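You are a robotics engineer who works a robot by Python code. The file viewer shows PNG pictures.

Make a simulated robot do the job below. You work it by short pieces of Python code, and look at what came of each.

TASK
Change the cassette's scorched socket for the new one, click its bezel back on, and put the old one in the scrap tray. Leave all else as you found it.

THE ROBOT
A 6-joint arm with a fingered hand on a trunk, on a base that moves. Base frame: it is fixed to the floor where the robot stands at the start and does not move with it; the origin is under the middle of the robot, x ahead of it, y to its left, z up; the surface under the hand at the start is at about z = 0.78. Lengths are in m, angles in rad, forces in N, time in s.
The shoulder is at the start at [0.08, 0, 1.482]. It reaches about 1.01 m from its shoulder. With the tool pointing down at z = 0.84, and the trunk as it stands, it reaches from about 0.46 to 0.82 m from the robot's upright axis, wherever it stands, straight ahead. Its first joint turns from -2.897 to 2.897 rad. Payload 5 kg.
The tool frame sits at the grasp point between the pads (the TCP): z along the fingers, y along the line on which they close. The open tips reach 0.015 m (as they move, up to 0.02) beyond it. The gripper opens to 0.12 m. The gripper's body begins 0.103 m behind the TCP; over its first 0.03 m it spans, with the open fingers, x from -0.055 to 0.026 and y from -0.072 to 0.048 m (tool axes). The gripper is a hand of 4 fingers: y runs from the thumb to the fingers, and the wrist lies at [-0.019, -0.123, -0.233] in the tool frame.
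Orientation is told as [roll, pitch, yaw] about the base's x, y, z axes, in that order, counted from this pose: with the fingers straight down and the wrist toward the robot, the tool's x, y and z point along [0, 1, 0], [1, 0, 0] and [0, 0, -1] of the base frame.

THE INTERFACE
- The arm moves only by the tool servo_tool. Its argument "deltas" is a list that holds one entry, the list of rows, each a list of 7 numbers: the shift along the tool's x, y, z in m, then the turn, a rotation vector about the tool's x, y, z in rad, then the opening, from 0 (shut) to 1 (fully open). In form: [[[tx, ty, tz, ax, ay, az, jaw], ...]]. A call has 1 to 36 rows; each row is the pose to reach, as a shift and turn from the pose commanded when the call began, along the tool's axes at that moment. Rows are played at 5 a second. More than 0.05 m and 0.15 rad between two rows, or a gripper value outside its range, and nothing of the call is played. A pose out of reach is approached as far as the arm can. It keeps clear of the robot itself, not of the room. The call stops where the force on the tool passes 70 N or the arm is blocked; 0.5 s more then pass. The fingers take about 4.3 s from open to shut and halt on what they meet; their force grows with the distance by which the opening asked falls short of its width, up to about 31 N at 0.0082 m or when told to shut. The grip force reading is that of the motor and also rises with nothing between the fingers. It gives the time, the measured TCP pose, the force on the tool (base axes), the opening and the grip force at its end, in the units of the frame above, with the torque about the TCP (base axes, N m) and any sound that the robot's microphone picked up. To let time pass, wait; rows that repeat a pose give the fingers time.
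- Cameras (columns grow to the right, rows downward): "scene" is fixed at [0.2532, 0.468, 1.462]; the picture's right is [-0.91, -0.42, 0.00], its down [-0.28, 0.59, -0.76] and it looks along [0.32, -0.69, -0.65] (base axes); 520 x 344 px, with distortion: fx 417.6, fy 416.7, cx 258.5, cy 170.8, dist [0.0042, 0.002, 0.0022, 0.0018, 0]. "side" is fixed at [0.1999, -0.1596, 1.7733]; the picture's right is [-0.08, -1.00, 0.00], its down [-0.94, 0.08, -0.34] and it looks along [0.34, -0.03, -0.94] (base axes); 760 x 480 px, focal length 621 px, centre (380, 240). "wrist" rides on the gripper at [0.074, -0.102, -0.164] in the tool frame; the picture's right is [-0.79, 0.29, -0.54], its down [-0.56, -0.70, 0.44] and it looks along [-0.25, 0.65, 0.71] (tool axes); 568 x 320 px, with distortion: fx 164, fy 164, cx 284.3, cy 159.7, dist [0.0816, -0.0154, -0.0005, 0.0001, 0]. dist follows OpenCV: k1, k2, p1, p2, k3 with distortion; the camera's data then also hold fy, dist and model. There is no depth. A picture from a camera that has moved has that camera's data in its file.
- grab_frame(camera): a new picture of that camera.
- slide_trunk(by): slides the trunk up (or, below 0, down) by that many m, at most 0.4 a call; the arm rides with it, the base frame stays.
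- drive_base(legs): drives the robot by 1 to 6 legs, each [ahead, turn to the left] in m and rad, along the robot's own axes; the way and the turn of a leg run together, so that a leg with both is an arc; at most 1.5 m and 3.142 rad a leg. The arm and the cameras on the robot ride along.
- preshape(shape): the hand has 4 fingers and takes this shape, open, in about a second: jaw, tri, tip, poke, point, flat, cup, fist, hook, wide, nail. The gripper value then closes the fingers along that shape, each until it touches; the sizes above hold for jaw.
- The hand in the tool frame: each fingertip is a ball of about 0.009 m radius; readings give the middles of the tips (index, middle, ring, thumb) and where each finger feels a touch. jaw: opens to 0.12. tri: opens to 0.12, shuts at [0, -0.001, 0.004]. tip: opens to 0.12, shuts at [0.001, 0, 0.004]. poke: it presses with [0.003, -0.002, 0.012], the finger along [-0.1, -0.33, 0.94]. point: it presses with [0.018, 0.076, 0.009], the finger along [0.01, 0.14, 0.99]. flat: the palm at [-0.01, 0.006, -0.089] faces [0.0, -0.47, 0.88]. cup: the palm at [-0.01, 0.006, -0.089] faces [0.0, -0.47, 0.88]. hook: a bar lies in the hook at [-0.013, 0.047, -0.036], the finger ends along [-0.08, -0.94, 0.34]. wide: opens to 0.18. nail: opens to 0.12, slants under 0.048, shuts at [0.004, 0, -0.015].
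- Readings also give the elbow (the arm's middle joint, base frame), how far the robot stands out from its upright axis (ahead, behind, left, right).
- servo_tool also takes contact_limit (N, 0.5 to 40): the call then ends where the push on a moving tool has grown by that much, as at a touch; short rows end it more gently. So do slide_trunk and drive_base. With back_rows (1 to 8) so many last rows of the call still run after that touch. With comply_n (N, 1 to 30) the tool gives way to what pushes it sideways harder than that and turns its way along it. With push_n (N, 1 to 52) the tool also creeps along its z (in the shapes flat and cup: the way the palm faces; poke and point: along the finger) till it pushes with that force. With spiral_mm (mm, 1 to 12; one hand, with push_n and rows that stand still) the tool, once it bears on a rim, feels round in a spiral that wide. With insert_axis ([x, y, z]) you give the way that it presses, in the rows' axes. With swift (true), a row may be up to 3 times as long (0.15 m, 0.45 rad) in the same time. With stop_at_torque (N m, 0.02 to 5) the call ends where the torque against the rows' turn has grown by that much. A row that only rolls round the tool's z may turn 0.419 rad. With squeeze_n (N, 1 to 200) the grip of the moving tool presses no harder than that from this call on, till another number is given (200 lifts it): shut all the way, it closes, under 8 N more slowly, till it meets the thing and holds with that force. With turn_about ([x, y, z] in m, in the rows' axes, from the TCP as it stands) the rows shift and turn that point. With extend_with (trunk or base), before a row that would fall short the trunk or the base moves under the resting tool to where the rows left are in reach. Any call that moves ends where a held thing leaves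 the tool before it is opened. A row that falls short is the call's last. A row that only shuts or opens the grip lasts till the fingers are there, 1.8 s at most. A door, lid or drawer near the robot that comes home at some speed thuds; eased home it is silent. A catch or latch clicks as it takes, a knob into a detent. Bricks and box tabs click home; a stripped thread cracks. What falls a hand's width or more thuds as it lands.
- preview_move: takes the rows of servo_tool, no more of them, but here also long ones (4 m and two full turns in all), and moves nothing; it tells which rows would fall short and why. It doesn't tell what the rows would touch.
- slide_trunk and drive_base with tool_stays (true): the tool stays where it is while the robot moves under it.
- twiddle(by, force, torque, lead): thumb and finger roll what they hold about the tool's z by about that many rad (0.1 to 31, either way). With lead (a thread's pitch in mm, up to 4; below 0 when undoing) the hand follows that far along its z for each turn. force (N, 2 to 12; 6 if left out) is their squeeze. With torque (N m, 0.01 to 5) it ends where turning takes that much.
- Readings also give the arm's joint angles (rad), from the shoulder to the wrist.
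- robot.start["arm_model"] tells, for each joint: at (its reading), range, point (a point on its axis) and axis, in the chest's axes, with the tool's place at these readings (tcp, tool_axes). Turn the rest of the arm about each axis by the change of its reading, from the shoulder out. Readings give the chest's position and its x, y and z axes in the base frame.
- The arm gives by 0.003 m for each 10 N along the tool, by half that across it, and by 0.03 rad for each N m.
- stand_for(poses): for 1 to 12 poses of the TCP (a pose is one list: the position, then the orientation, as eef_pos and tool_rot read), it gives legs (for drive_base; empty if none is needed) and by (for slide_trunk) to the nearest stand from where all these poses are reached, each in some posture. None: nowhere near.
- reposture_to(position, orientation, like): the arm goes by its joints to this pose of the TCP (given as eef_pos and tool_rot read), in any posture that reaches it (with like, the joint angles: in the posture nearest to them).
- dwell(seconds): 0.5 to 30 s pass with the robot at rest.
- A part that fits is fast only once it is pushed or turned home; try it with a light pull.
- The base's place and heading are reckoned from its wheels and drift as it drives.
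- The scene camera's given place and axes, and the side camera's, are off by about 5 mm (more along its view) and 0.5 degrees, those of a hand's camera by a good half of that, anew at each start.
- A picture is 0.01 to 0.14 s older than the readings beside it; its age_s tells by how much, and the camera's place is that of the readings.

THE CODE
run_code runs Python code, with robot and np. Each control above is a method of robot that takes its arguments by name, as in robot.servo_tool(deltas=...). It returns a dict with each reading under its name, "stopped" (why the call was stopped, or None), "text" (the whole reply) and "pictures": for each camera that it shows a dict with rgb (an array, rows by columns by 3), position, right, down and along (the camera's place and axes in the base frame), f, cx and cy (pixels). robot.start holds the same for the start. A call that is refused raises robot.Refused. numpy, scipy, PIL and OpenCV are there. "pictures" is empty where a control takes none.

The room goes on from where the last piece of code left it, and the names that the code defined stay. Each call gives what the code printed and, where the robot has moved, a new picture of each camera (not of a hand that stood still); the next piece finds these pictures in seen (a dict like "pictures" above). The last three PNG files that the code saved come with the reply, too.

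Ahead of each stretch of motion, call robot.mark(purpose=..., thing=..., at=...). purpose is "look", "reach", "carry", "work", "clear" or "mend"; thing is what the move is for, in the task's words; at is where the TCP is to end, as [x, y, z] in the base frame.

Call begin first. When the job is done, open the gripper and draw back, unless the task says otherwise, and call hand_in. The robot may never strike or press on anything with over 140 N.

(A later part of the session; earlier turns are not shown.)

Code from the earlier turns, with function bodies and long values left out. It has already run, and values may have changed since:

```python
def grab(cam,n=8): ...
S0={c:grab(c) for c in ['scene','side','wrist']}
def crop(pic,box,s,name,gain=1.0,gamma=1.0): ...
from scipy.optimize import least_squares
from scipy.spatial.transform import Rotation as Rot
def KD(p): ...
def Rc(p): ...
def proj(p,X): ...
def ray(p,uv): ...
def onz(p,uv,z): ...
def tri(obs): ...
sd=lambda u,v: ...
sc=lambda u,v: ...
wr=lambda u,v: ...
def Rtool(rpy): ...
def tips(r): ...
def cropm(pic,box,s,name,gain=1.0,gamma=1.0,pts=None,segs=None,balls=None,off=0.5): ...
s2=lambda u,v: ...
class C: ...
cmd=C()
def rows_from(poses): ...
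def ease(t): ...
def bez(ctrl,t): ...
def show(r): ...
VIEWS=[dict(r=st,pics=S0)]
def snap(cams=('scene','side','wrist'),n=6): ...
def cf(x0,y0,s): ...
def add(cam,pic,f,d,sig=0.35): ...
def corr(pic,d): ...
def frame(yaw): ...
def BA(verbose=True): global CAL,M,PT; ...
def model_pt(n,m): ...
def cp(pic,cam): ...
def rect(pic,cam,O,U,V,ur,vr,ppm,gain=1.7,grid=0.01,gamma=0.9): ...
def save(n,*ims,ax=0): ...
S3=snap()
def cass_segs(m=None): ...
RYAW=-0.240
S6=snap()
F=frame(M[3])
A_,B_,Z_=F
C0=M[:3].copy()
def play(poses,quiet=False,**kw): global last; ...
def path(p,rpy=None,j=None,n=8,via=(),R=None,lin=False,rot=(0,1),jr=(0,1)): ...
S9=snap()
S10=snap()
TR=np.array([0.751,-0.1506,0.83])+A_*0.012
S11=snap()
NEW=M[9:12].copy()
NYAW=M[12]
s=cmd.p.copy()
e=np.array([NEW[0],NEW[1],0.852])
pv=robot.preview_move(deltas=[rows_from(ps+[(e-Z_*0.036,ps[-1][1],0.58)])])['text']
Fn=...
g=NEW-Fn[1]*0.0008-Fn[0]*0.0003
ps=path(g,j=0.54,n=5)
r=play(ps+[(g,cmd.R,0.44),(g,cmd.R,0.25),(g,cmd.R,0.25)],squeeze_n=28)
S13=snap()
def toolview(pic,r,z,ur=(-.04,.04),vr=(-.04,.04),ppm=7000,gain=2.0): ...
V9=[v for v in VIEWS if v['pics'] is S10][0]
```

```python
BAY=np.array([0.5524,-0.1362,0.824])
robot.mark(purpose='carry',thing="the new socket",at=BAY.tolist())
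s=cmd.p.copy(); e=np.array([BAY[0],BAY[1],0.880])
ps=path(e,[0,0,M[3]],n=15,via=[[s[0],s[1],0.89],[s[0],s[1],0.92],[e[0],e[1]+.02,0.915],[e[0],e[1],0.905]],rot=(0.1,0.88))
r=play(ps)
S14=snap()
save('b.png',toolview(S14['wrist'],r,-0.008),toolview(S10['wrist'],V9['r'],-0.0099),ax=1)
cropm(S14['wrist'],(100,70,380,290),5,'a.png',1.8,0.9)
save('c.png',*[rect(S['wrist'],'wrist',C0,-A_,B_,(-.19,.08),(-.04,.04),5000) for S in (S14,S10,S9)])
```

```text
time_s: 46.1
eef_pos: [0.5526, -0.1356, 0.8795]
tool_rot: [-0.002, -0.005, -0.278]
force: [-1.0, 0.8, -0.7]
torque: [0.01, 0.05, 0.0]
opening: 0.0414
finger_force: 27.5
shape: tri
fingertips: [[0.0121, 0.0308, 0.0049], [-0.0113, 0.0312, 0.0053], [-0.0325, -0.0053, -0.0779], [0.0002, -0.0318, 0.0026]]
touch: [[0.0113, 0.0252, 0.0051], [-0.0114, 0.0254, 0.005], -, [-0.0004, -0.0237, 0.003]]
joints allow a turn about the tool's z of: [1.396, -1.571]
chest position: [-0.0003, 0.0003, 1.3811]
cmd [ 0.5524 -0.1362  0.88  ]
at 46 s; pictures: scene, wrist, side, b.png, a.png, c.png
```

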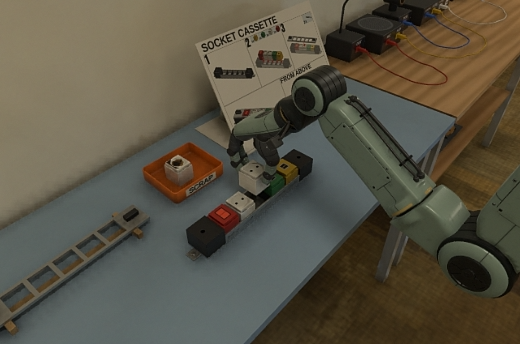

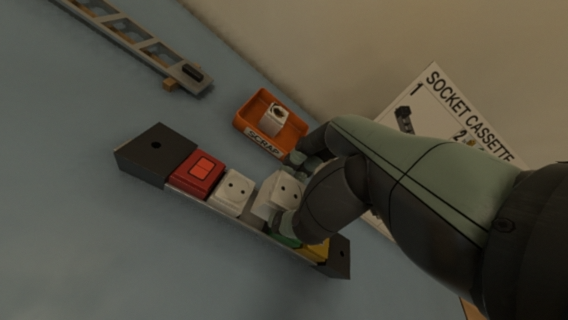

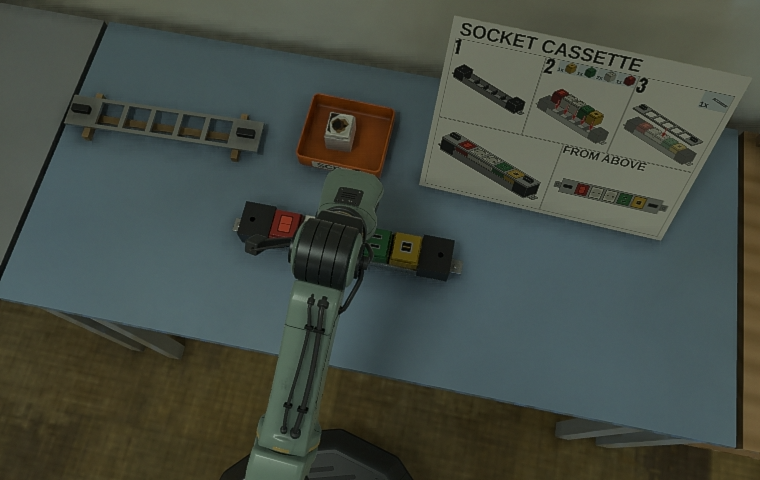

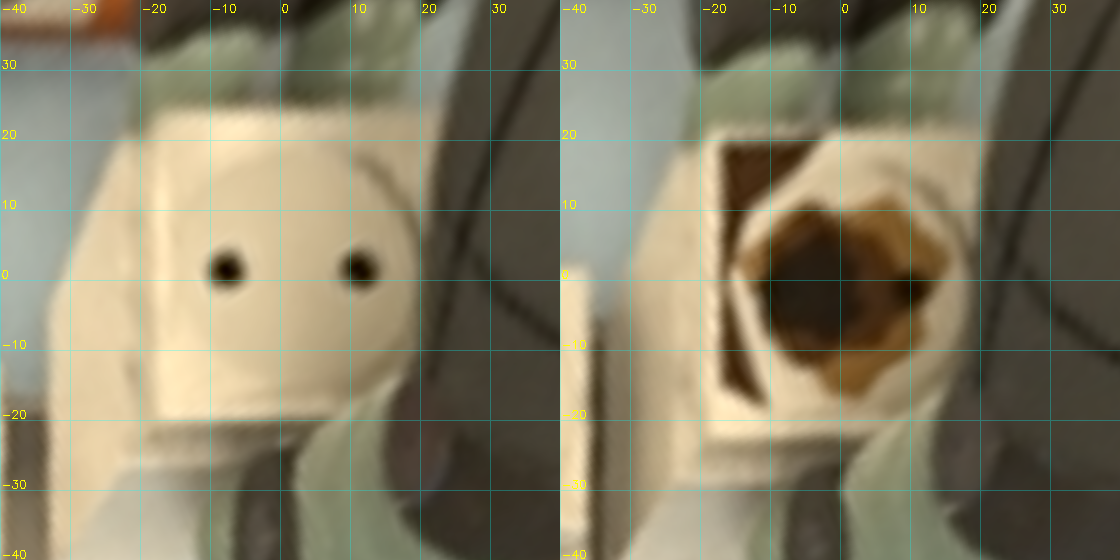

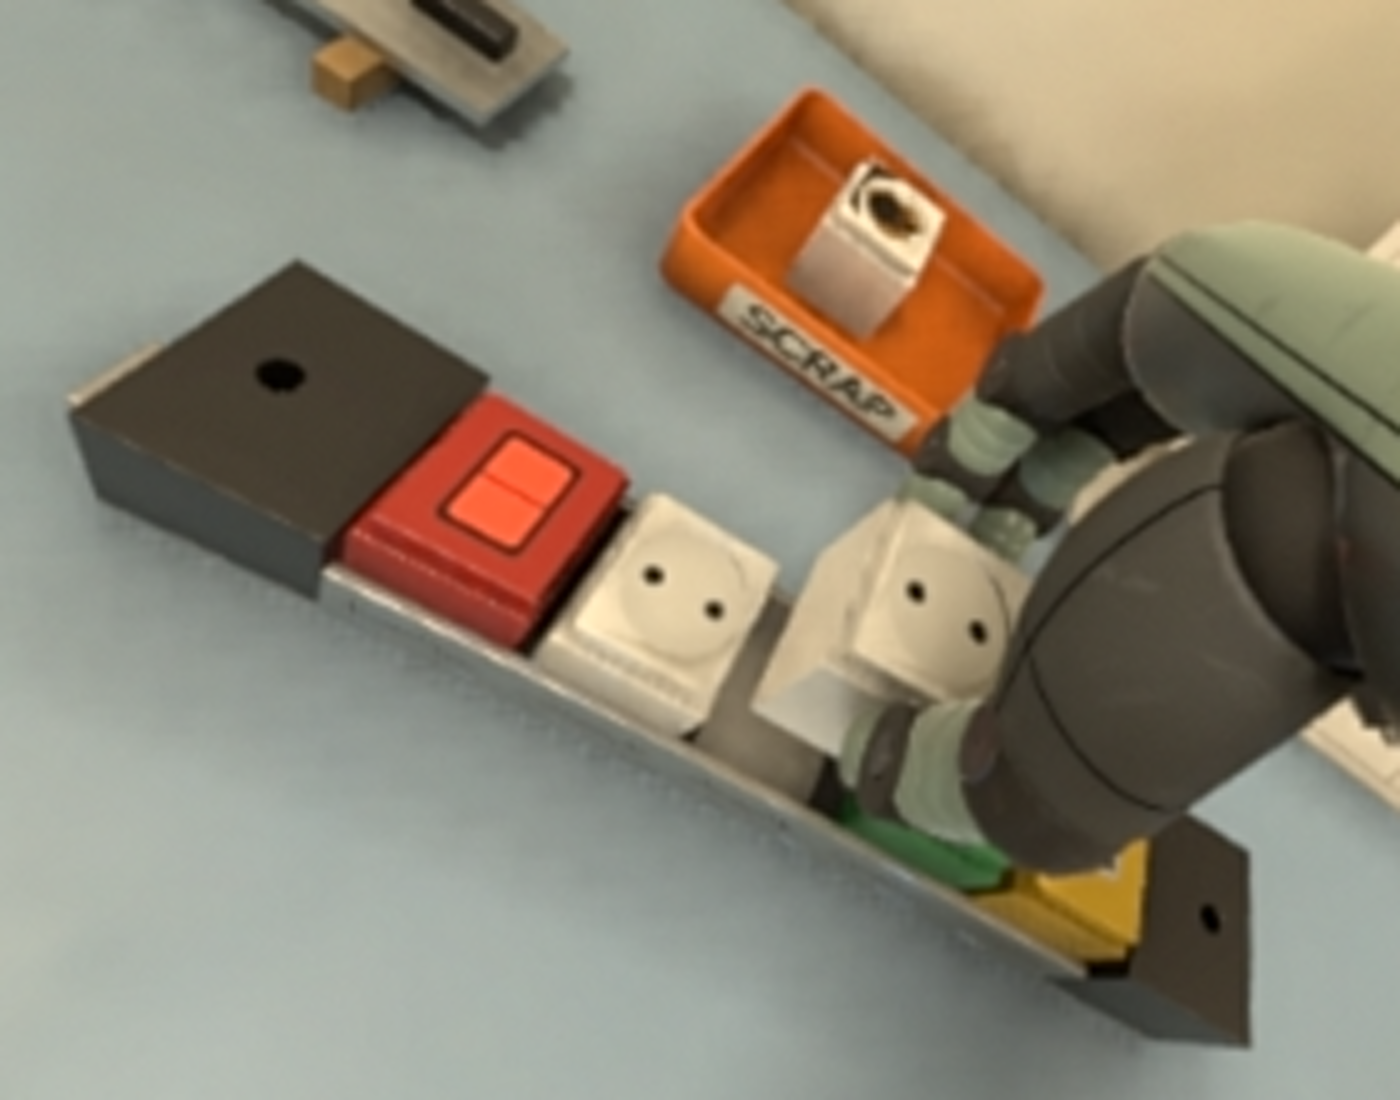

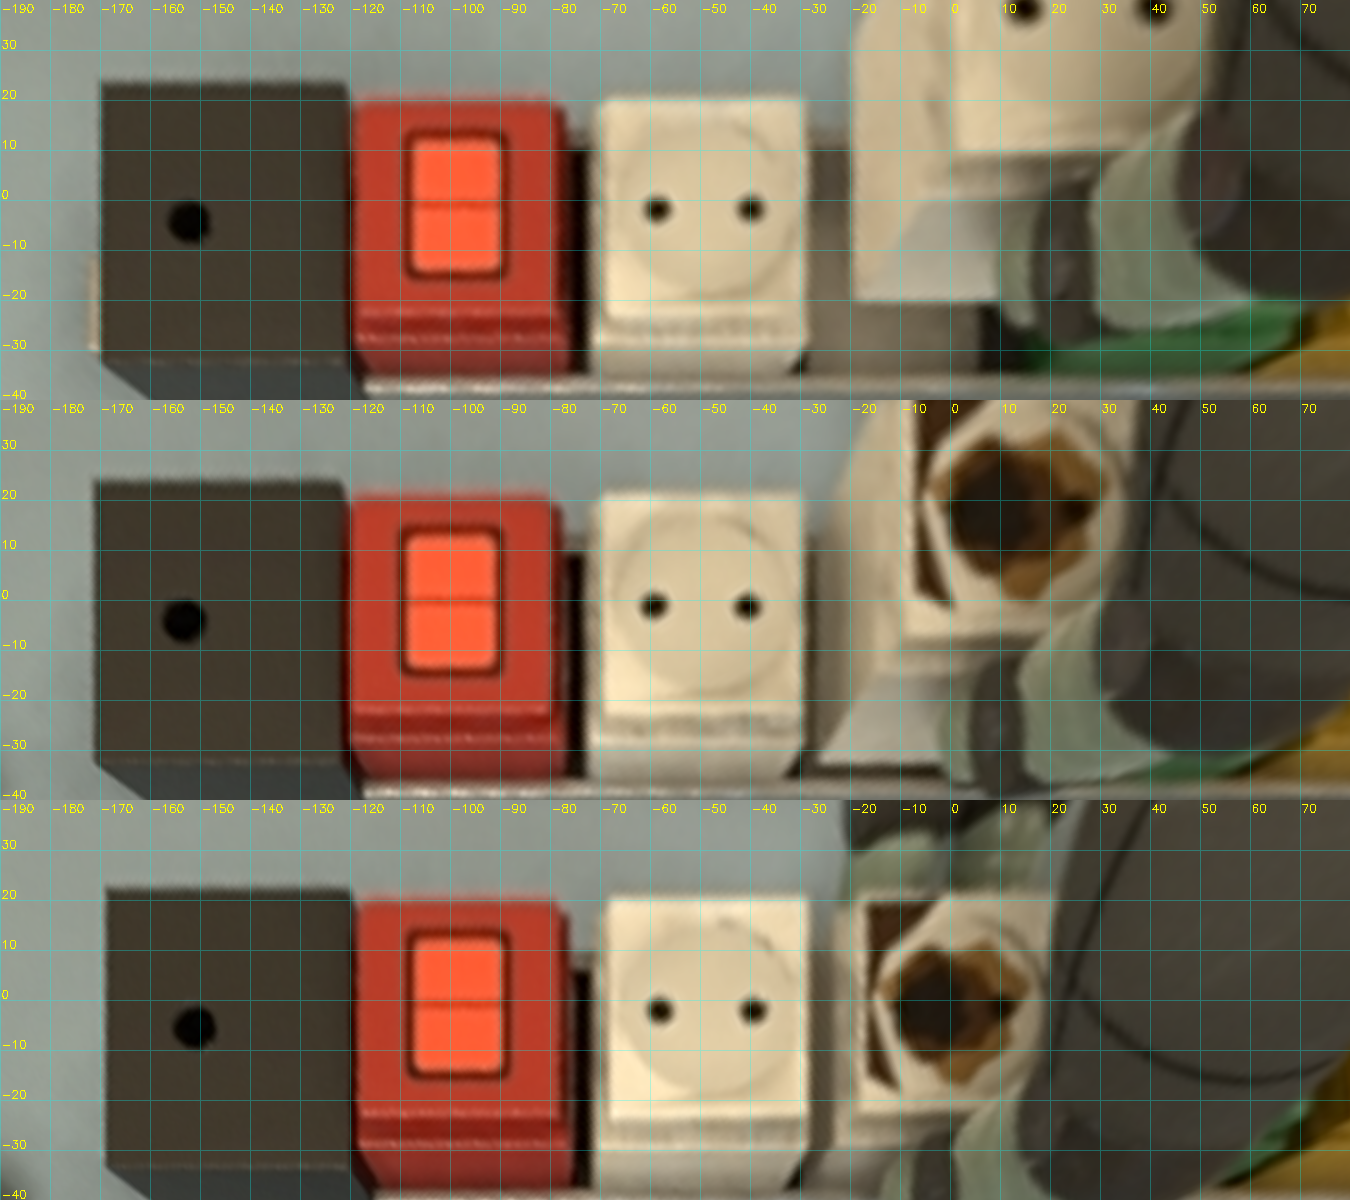

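```python
def blob(pic,uv,rad):
    a=pic['rgbf'].mean(2); c=np.array(uv,float)
    for it in range(4):
        yy,xx=np.mgrid[int(c[1]-rad-1):int(c[1]+rad+2),int(c[0]-rad-1):int(c[0]+rad+2)]
        d=np.hypot(xx+.5-c[0],yy+.5-c[1]); v=a[yy,xx]; bg=np.median(v[(d>rad-1)&(d<rad+1)])
        w=np.clip(bg-v-0.15*(bg-v.min()),0,None)*(d<rad)
        c=np.array([(w*(xx+.5)).sum(),(w*(yy+.5)).sum()])/w.sum()
    return c
f=cf(100,70,5); nm=['cLfl','cLnl','cLfr','holeL','hole1','hole2','holeR','cRnr','cRfr']
raw={'S14':[(297,259),(70,412),(491,379),(281,375),(653,574),(714,609),(1210,918),(1252,1047),(1250,851)],
'S10':[(303,178),(48,332),(515,317),(286,301),(691,529),(757,569),(1286,914),(1336,1052),(1322,842)],
'S9':[(303,85),(11,233),(539,246),(284,217),(735,482),(806,526),(1374,910)],
'S8':[(295,176),(35,328),(505,314),(276,298),(683,527),(749,566),(1280,911),(1330,1051),(1317,839)]}
CM=dict(cLfl=[.175,.029,-.0065],cLnl=[.175,-.029,-.0065],cLfr=[.1235,.029,-.0065],holeL=[.156,0,-.006],hole1=[.0595,0,0],hole2=[.0405,0,0],holeR=[-.156,0,-.006],cRnr=[-.175,-.029,-.0065],cRfr=[-.175,.029,-.0065])
# hand-eye, averaged
HE=[]
for v in VIEWS[1:]:
    g_=v['g']; q=cp(g_['pictures']['wrist'],'wrist'); rr=g_ if 'eef_pos' in g_ else v['r']; R=Rtool(rr['tool_rot'])
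    HE.append(np.r_[R.T@(q['position']-rr['eef_pos']),Rot.from_matrix(Rc(q)@R).as_rotvec()])
HE=np.array(HE); print(list(g_.keys()),HE.std(0)); HE=HE.mean(0); print(HE)
def camat(pic,p,rpy):
    q=cp(pic,'wrist'); R=Rtool(rpy); q['position']=p+R@HE[:3]; q['right'],q['down'],q['along']=Rot.from_rotvec(HE[3:]).as_matrix()@R.T; return q
def pnp(pic,r,X,uv,sr=0.002,sp=0.25):
    x0=np.r_[r['eef_pos'],r['tool_rot']]
    fn=lambda x:np.r_[((proj(camat(pic,x[:3],x[3:]),X)-uv)/sp).ravel(),(x[3:]-x0[3:])/sr,(x[:3]-x0[:3])/0.002]
    s=least_squares(fn,x0,x_scale='jac'); return s.x,np.sqrt((s.fun[:-6]**2).mean())*sp
def rof(S): return [v for v in VIEWS if v['pics'] is S][0]['r']
for k,L in raw.items():
    S=globals()[k]; uv=[]
    for n,p in zip(nm,L):
        p=f(*p)
        if n.startswith('hole'): p=blob(S['wrist'],p,{'L':9,'R':5}.get(n[4],4))
        uv.append(p)
    X=C0+np.array([CM[n] for n in nm[:len(L)]])@F
    x,e=pnp(S['wrist'],rof(S),X[:7],np.array(uv)[:7])
    print(k,(F@(x[:3]-C0)*1000).round(1),x[3:],e,'read',(F@(np.array(rof(S)['eef_pos'])-C0)*1000).round(1))
```

```text
['stopped', 'text', 'taken', 'pictures'] [0.0009 0.0007 0.001  0.0013 0.0012 0.0015]
[ 0.0755 -0.1028 -0.1637  0.608  -0.8424 -2.4591]
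S14 [ 1.8  1.3 49. ] [-0.0009 -0.0049 -0.2755] 0.2130817563473409 read [ 1.6 -0.  47.3]
S10 [ 1.4  0.4 20. ] [ 0.0021 -0.0031 -0.2719] 0.2087543825422257 read [ 0.9  0.3 18.9]
S9 [ 1.5  0.7 -8.6] [ 0.0026 -0.0012 -0.271 ] 0.19367763027427706 read [ 2.4  0.1 -9.9]
S8 [-0.5  0.8 20.6] [ 0.003  -0.0016 -0.2712] 0.22940179332762817 read [-1.   0.3 19.9]
at 46 s; pictures: none, as the robot has not moved
```

```python
def where(S,names=('holeL','hole1','hole2','holeR')):
    r=rof(S); pic=S['wrist']; X=C0+np.array([CM[n] for n in names])@F
    uv=proj(camat(pic,np.array(r['eef_pos'])+Z_*0.001,r['tool_rot']),X)
    uv=np.array([blob(pic,p,{'L':9,'R':5}.get(n[4],4)) for n,p in zip(names,uv)])
    x,e=pnp(pic,r,X,uv); print((F@(x[:3]-C0)*1000).round(1),x[3:],round(e,2),'read',(F@(np.array(r['eef_pos'])-C0)*1000).round(1)); return x
e=cmd.p-A_*0.0003-B_*0.0004; e[2]=0.849
r=play(path(e,n=5))
S15=snap()
for S in (S15,S14,S10,S9): where(S)
cropm(S15['wrist'],(180,120,340,250),8,'a.png',1.8,0.9)
cropm(S10['wrist'],(180,120,340,250),8,'b.png',1.8,0.9)
```

```text
time_s: 47.4
eef_pos: [0.5514, -0.1358, 0.8476]
tool_rot: [-0.002, -0.005, -0.278]
force: [-0.1, 0.5, -0.3]
torque: [-0.02, 0.01, 0.01]
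opening: 0.0414
finger_force: 27.5
shape: tri
fingertips: [[0.0121, 0.0308, 0.0049], [-0.0113, 0.0312, 0.0053], [-0.0325, -0.0053, -0.0779], [0.0002, -0.0318, 0.0026]]
touch: [[0.0129, 0.0252, 0.005], [-0.0109, 0.0251, 0.0044], -, [-0.0001, -0.0248, 0.0022]]
joints allow a turn about the tool's z of: [1.571, -1.571]
chest position: [-0.0004, 0.0004, 1.3811]
cmd [ 0.5519 -0.1364  0.849 ]
[ 1.7 -0.1 16.8] [-0.0015 -0.005  -0.2772] 0.09 read [ 1.1 -1.1 15.4]
[ 1.8  1.6 48.5] [-0.0017 -0.005  -0.2771] 0.08 read [ 1.6 -0.  47.3]
[ 1.3  0.5 19.8] [ 0.0019 -0.0039 -0.2726] 0.14 read [ 0.9  0.3 18.9]
[ 1.4  1.  -8.7] [ 0.0024 -0.0019 -0.2724] 0.13 read [ 2.4  0.1 -9.9]
at 47 s; pictures: scene, wrist, side, a.png, b.png
```

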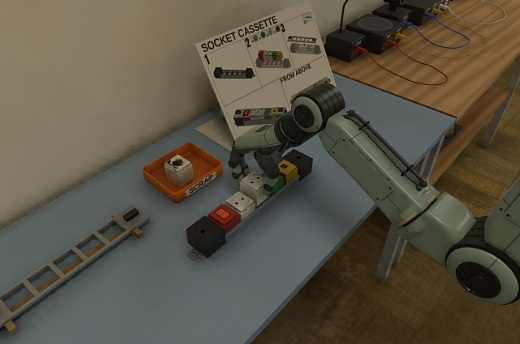

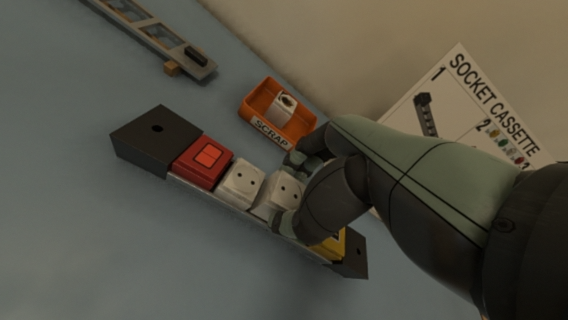

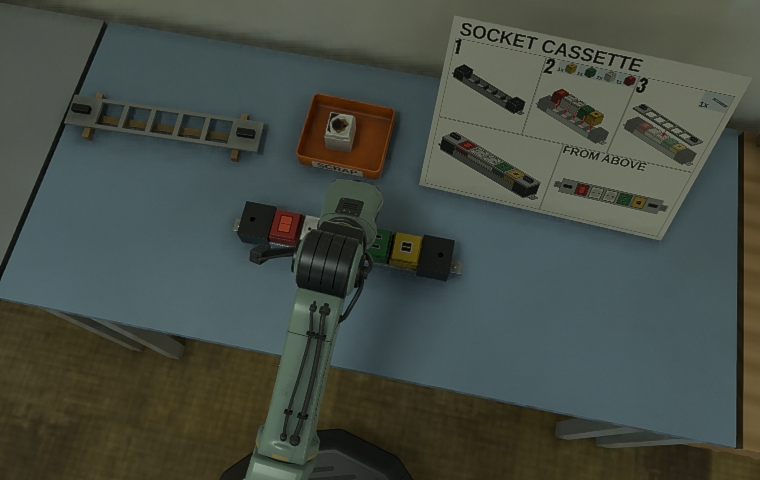

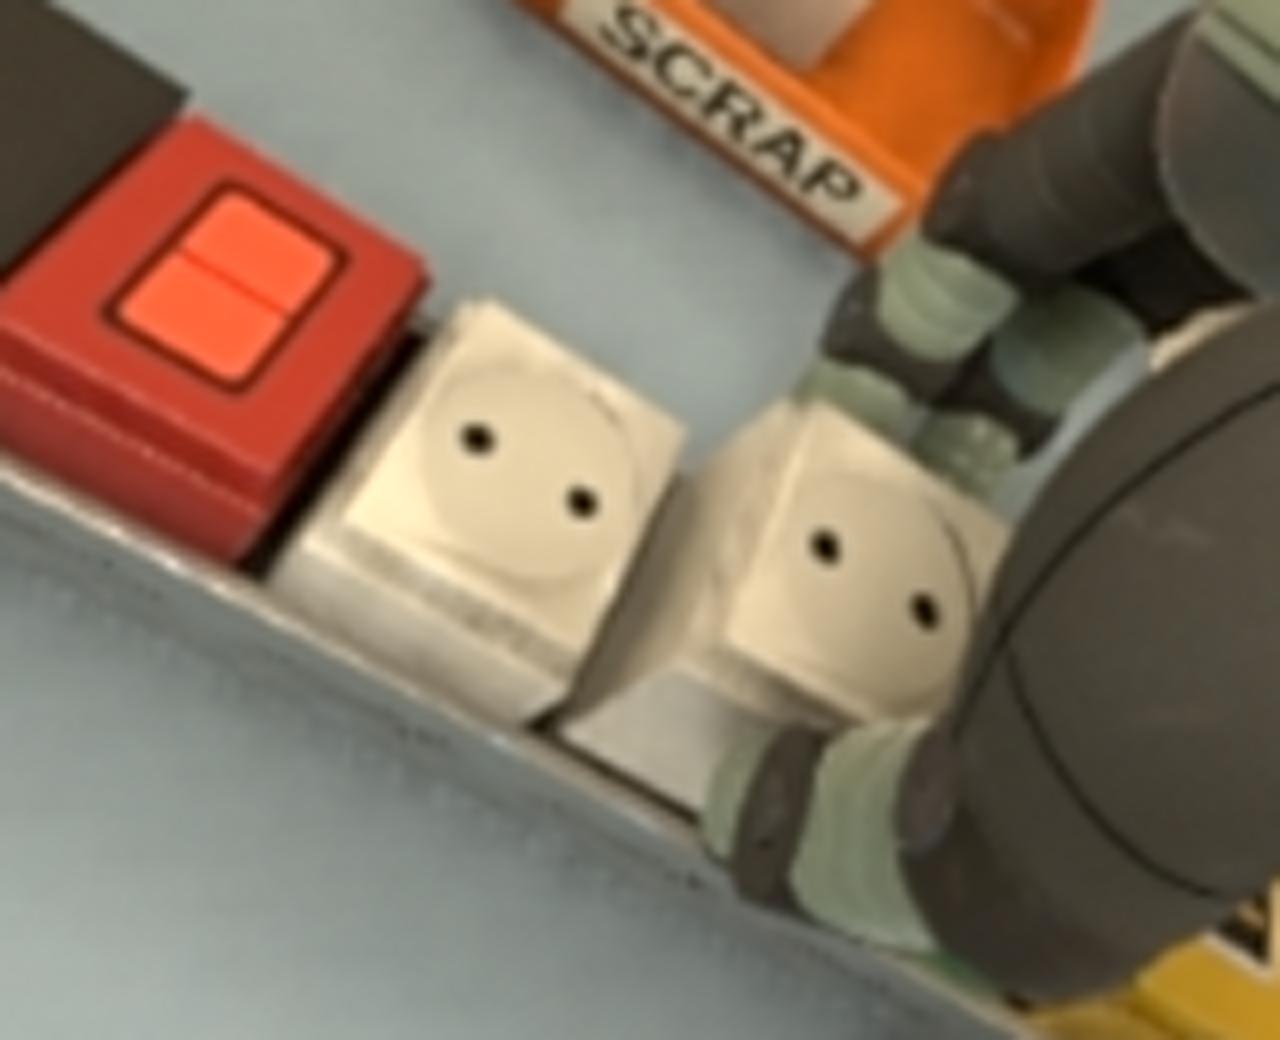

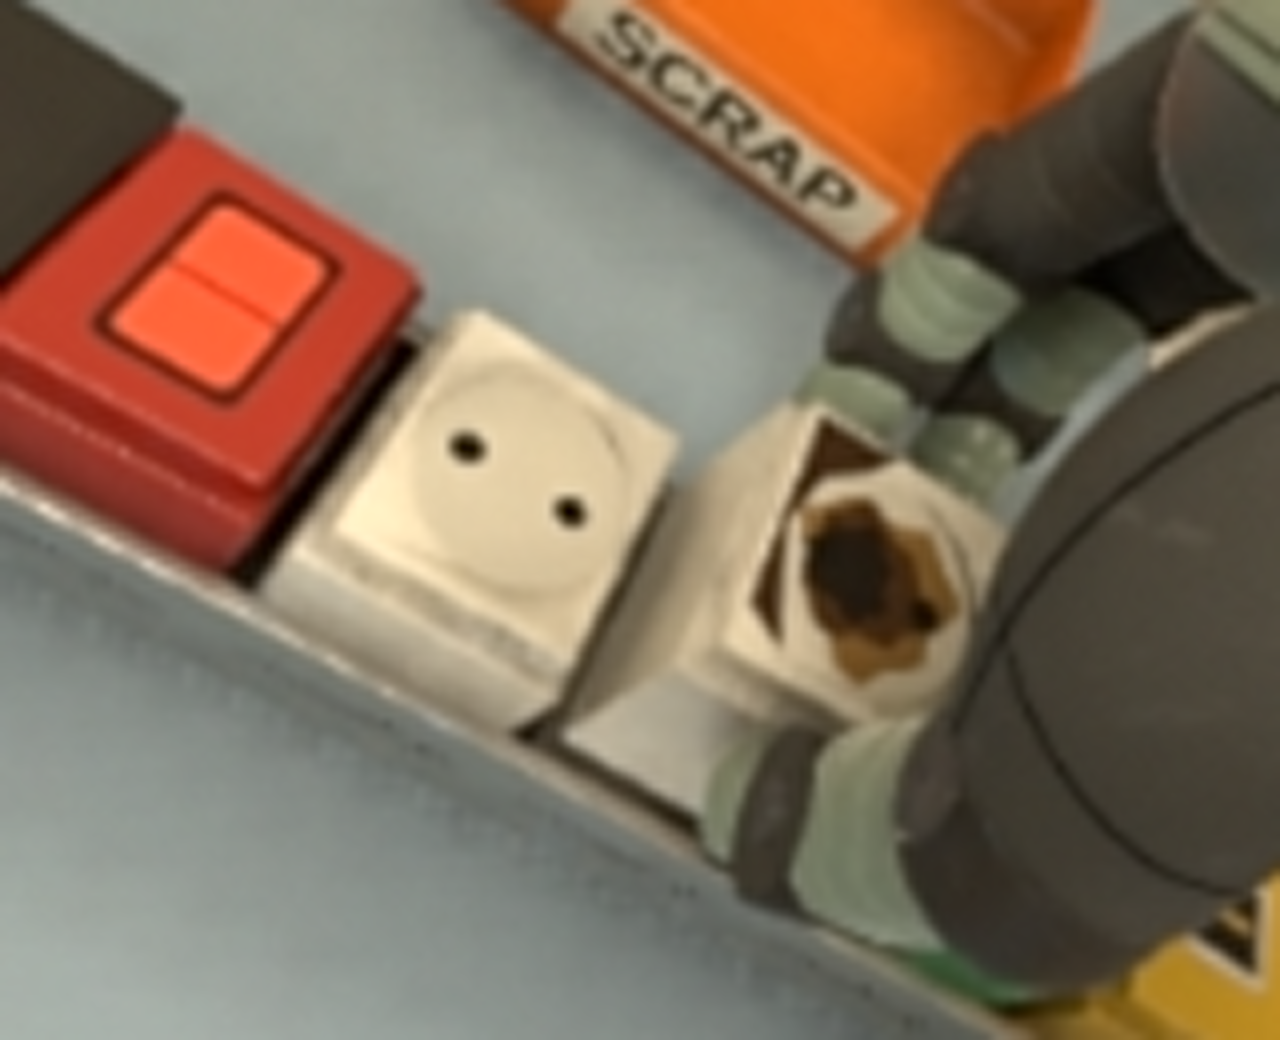

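```python
b=cmd.p+B_*0.0007-A_*0.0004
zs=[0.847,0.845,0.843,0.840,0.837,0.833,0.829,0.826,0.824,0.822,0.820,0.818]
r=play([(np.array([b[0],b[1],z]),cmd.R,cmd.j) for z in zs],contact_limit=8)
S16=snap(); where(S16)
cropm(S16['wrist'],(180,120,340,250),8,'a.png',1.8,0.9)
cropm(S16['scene'],(200,130,320,230),10,'c.png',1.6,0.9)
```

```text
time_s: 50.6
eef_pos: [0.5524, -0.1367, 0.8223]
tool_rot: [-0.003, -0.007, -0.278]
force: [-0.2, 1.4, 0.4]
torque: [-0.02, 0.0, 0.02]
opening: 0.0414
finger_force: 28.5
shape: tri
fingertips: [[0.0121, 0.0308, 0.0049], [-0.0117, 0.031, 0.0047], [-0.0325, -0.0053, -0.0779], [0.0002, -0.0318, 0.0026]]
touch: [[0.0122, 0.0246, 0.0055], [-0.0128, 0.0243, 0.0055], -, [0.0, -0.0253, 0.0036]]
joints allow a turn about the tool's z of: [1.745, -1.745]
chest position: [-0.0009, 0.0004, 1.3811]
stopped in row 12: the force on the tool changed by as much as was asked; the commanded pose now lies on the row's line, as far along as the tool got
cmd [ 0.5525 -0.137   0.8223]
[ 0.9  0.8 -9.3] [-0.0026 -0.0069 -0.2773] 0.12 read [ 0.5  0.1 -9.9]
at 51 s; pictures: scene, wrist, side, a.png, c.png
```

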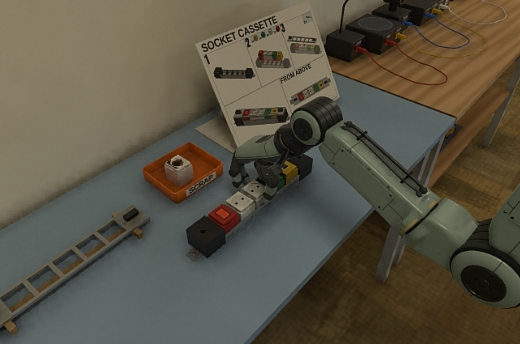

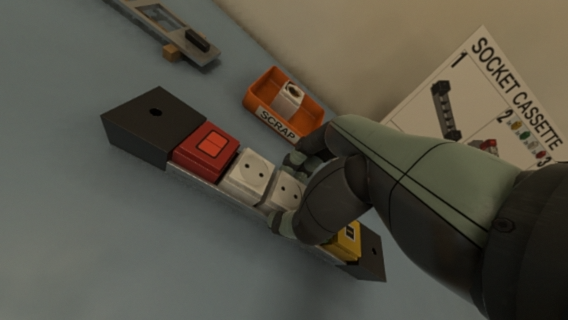

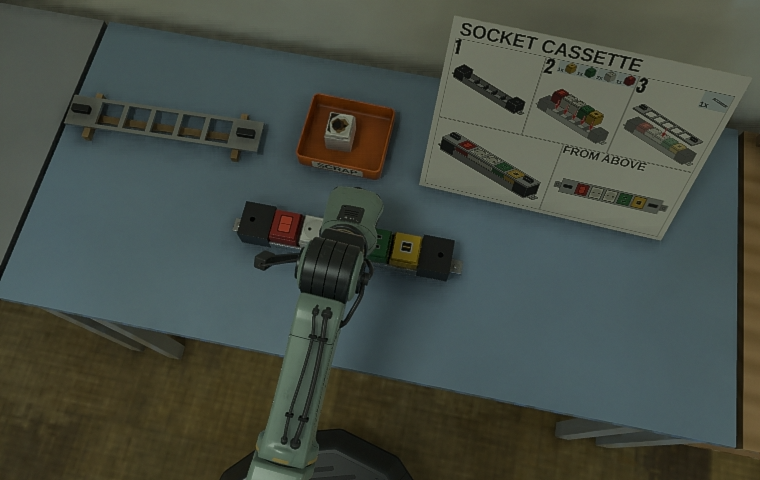

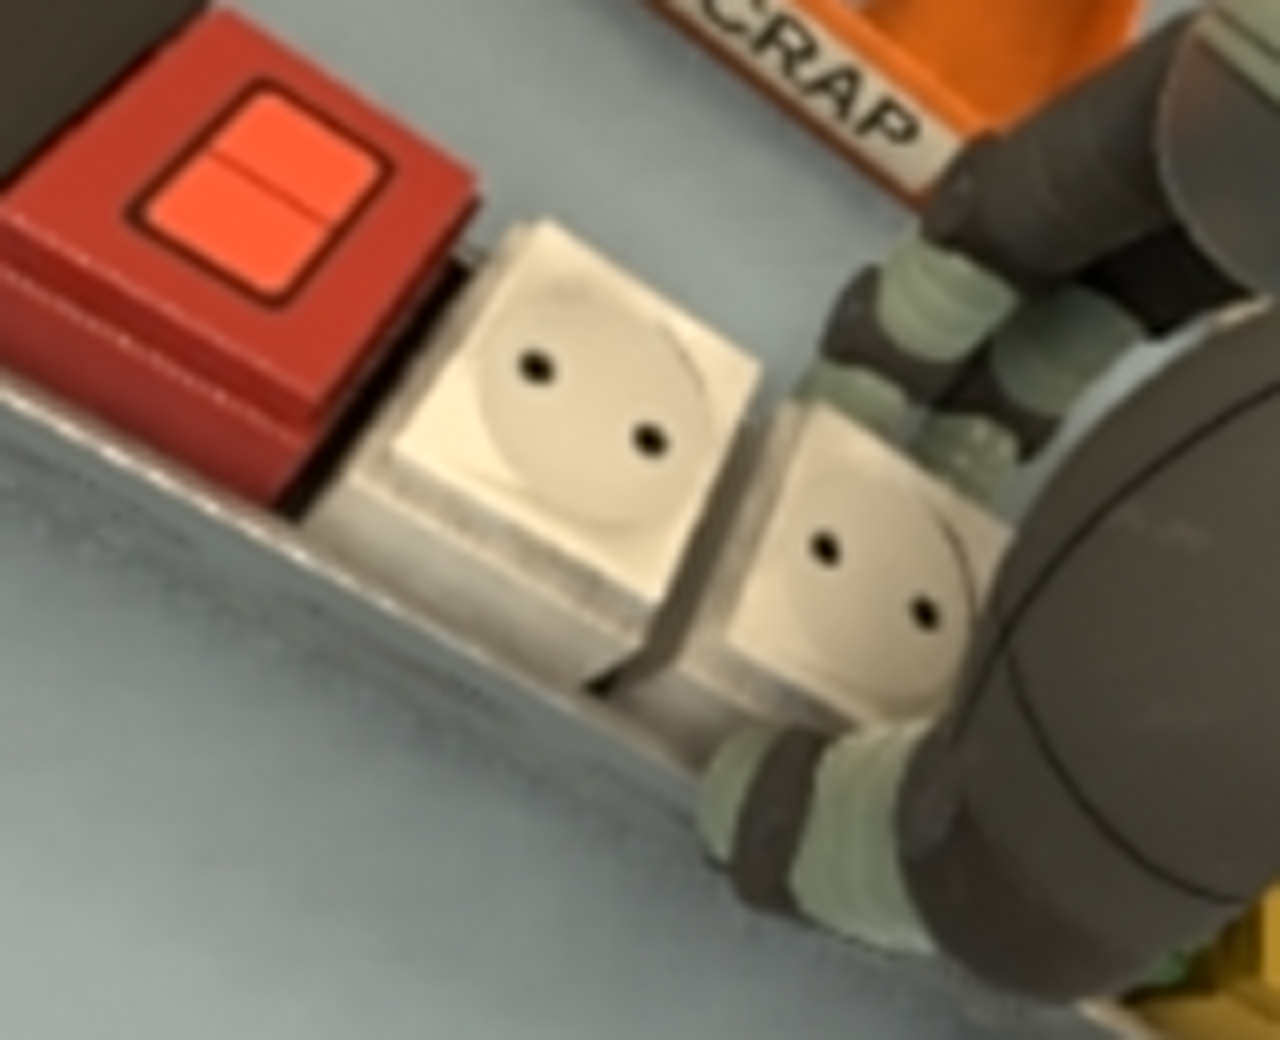

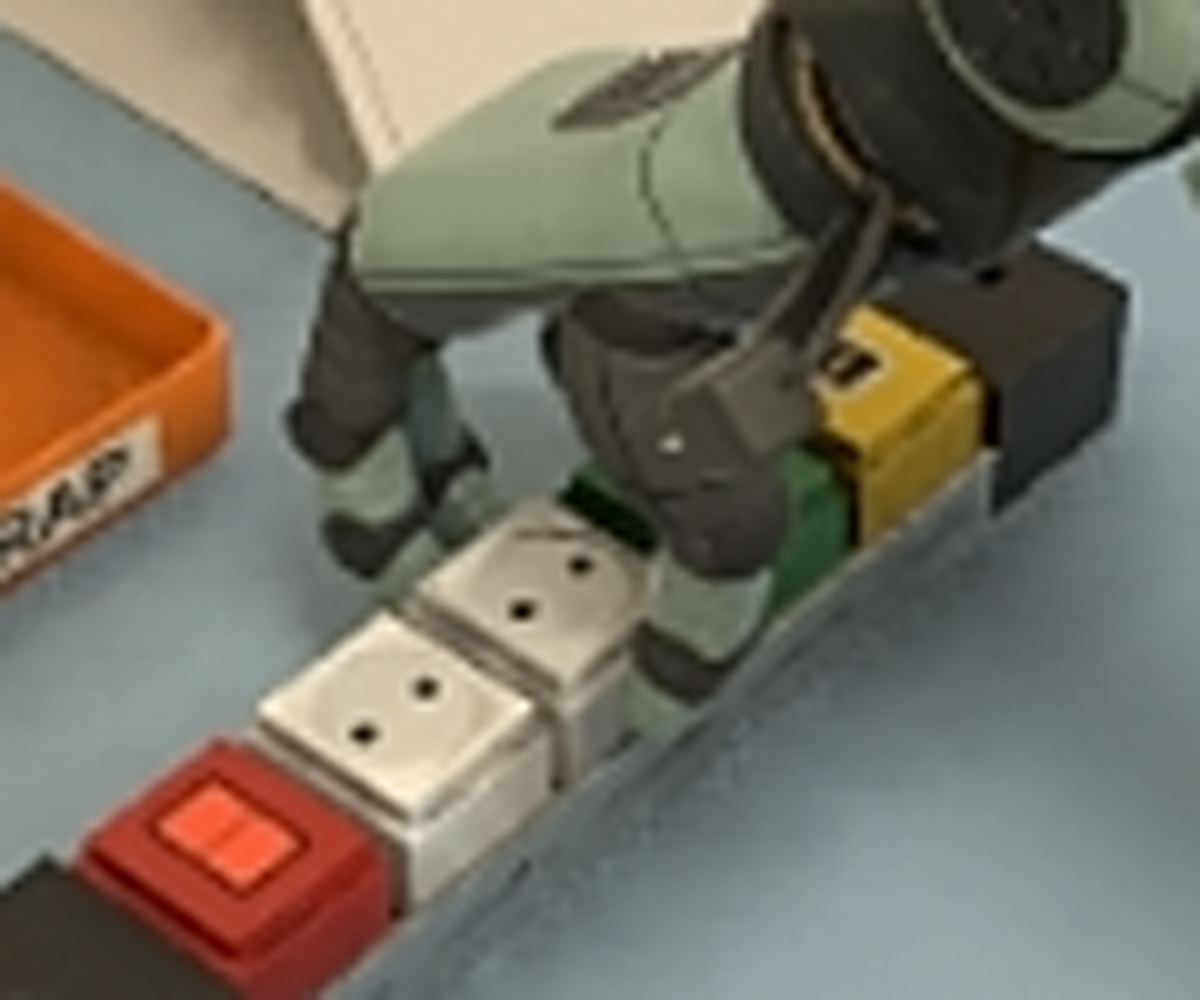

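```python
robot.mark(purpose='clear',thing="the new socket",at=cmd.p.tolist())
e=cmd.p.copy()
r=play([(e,cmd.R,0.58),(e,cmd.R,0.58)])
if r['opening']>0.064:
    s=cmd.p.copy(); e=np.array([0.8012,0.1718,0.8020])
    robot.mark(purpose='reach',thing="the cassette's bezel",at=e.tolist())
    ps=path(e,[0,0,RYAW],j=0.63,n=20,via=[[s[0],s[1],0.89],[s[0],s[1],0.91],[e[0]-.02,e[1]-.02,0.91],[e[0],e[1],0.90],[e[0],e[1],0.87]],jr=(0.3,0.4))
    r=play(ps)
    S17=snap()
    cropm(S17['wrist'],(60,40,400,300),4,'a.png',1.6,0.9)
    cropm(S3['wrist'],(60,40,400,300),4,'b.png',1.6,0.9)
    save('c.png',*[rect(S['side'],'side',C0,-A_,B_,(-.19,.19),(-.05,.04),4000) for S in (S17,S6)])
```

```text
time_s: 52.2
eef_pos: [0.5527, -0.1363, 0.8212]
tool_rot: [0.003, -0.003, -0.278]
force: [0.4, -0.5, 0.2]
mean force: [-0.33, -0.04, 0.87]
torque: [0.01, 0.02, 0.02]
opening: 0.0694
finger_force: 0.0
shape: tri
fingertips: [[0.0118, 0.0443, 0.0051], [-0.0116, 0.0442, 0.0046], [-0.0333, -0.008, -0.0664], [-0.0001, -0.0454, 0.0046]]
joints allow a turn about the tool's z of: [1.745, -1.745]
chest position: [-0.0004, 0.0004, 1.3811]
cmd [ 0.5525 -0.137   0.8223]
time_s: 56.5
eef_pos: [0.8019, 0.1728, 0.8016]
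tool_rot: [-0.001, 0.001, -0.24]
force: [-0.1, 0.3, 0.2]
torque: [0.04, -0.02, 0.03]
opening: 0.0756
finger_force: 0.0
shape: tri
fingertips: [[0.0122, 0.0467, 0.0048], [-0.0108, 0.0469, 0.0051], [-0.0335, -0.0084, -0.0645], [-0.0004, -0.0477, 0.0038]]
joints allow a turn about the tool's z of: [0.524, -1.047]
chest position: [-0.0004, 0.0005, 1.3811]
cmd [0.8012 0.1718 0.802 ]
at 57 s; pictures: scene, wrist, side, a.png, b.png, c.png
```

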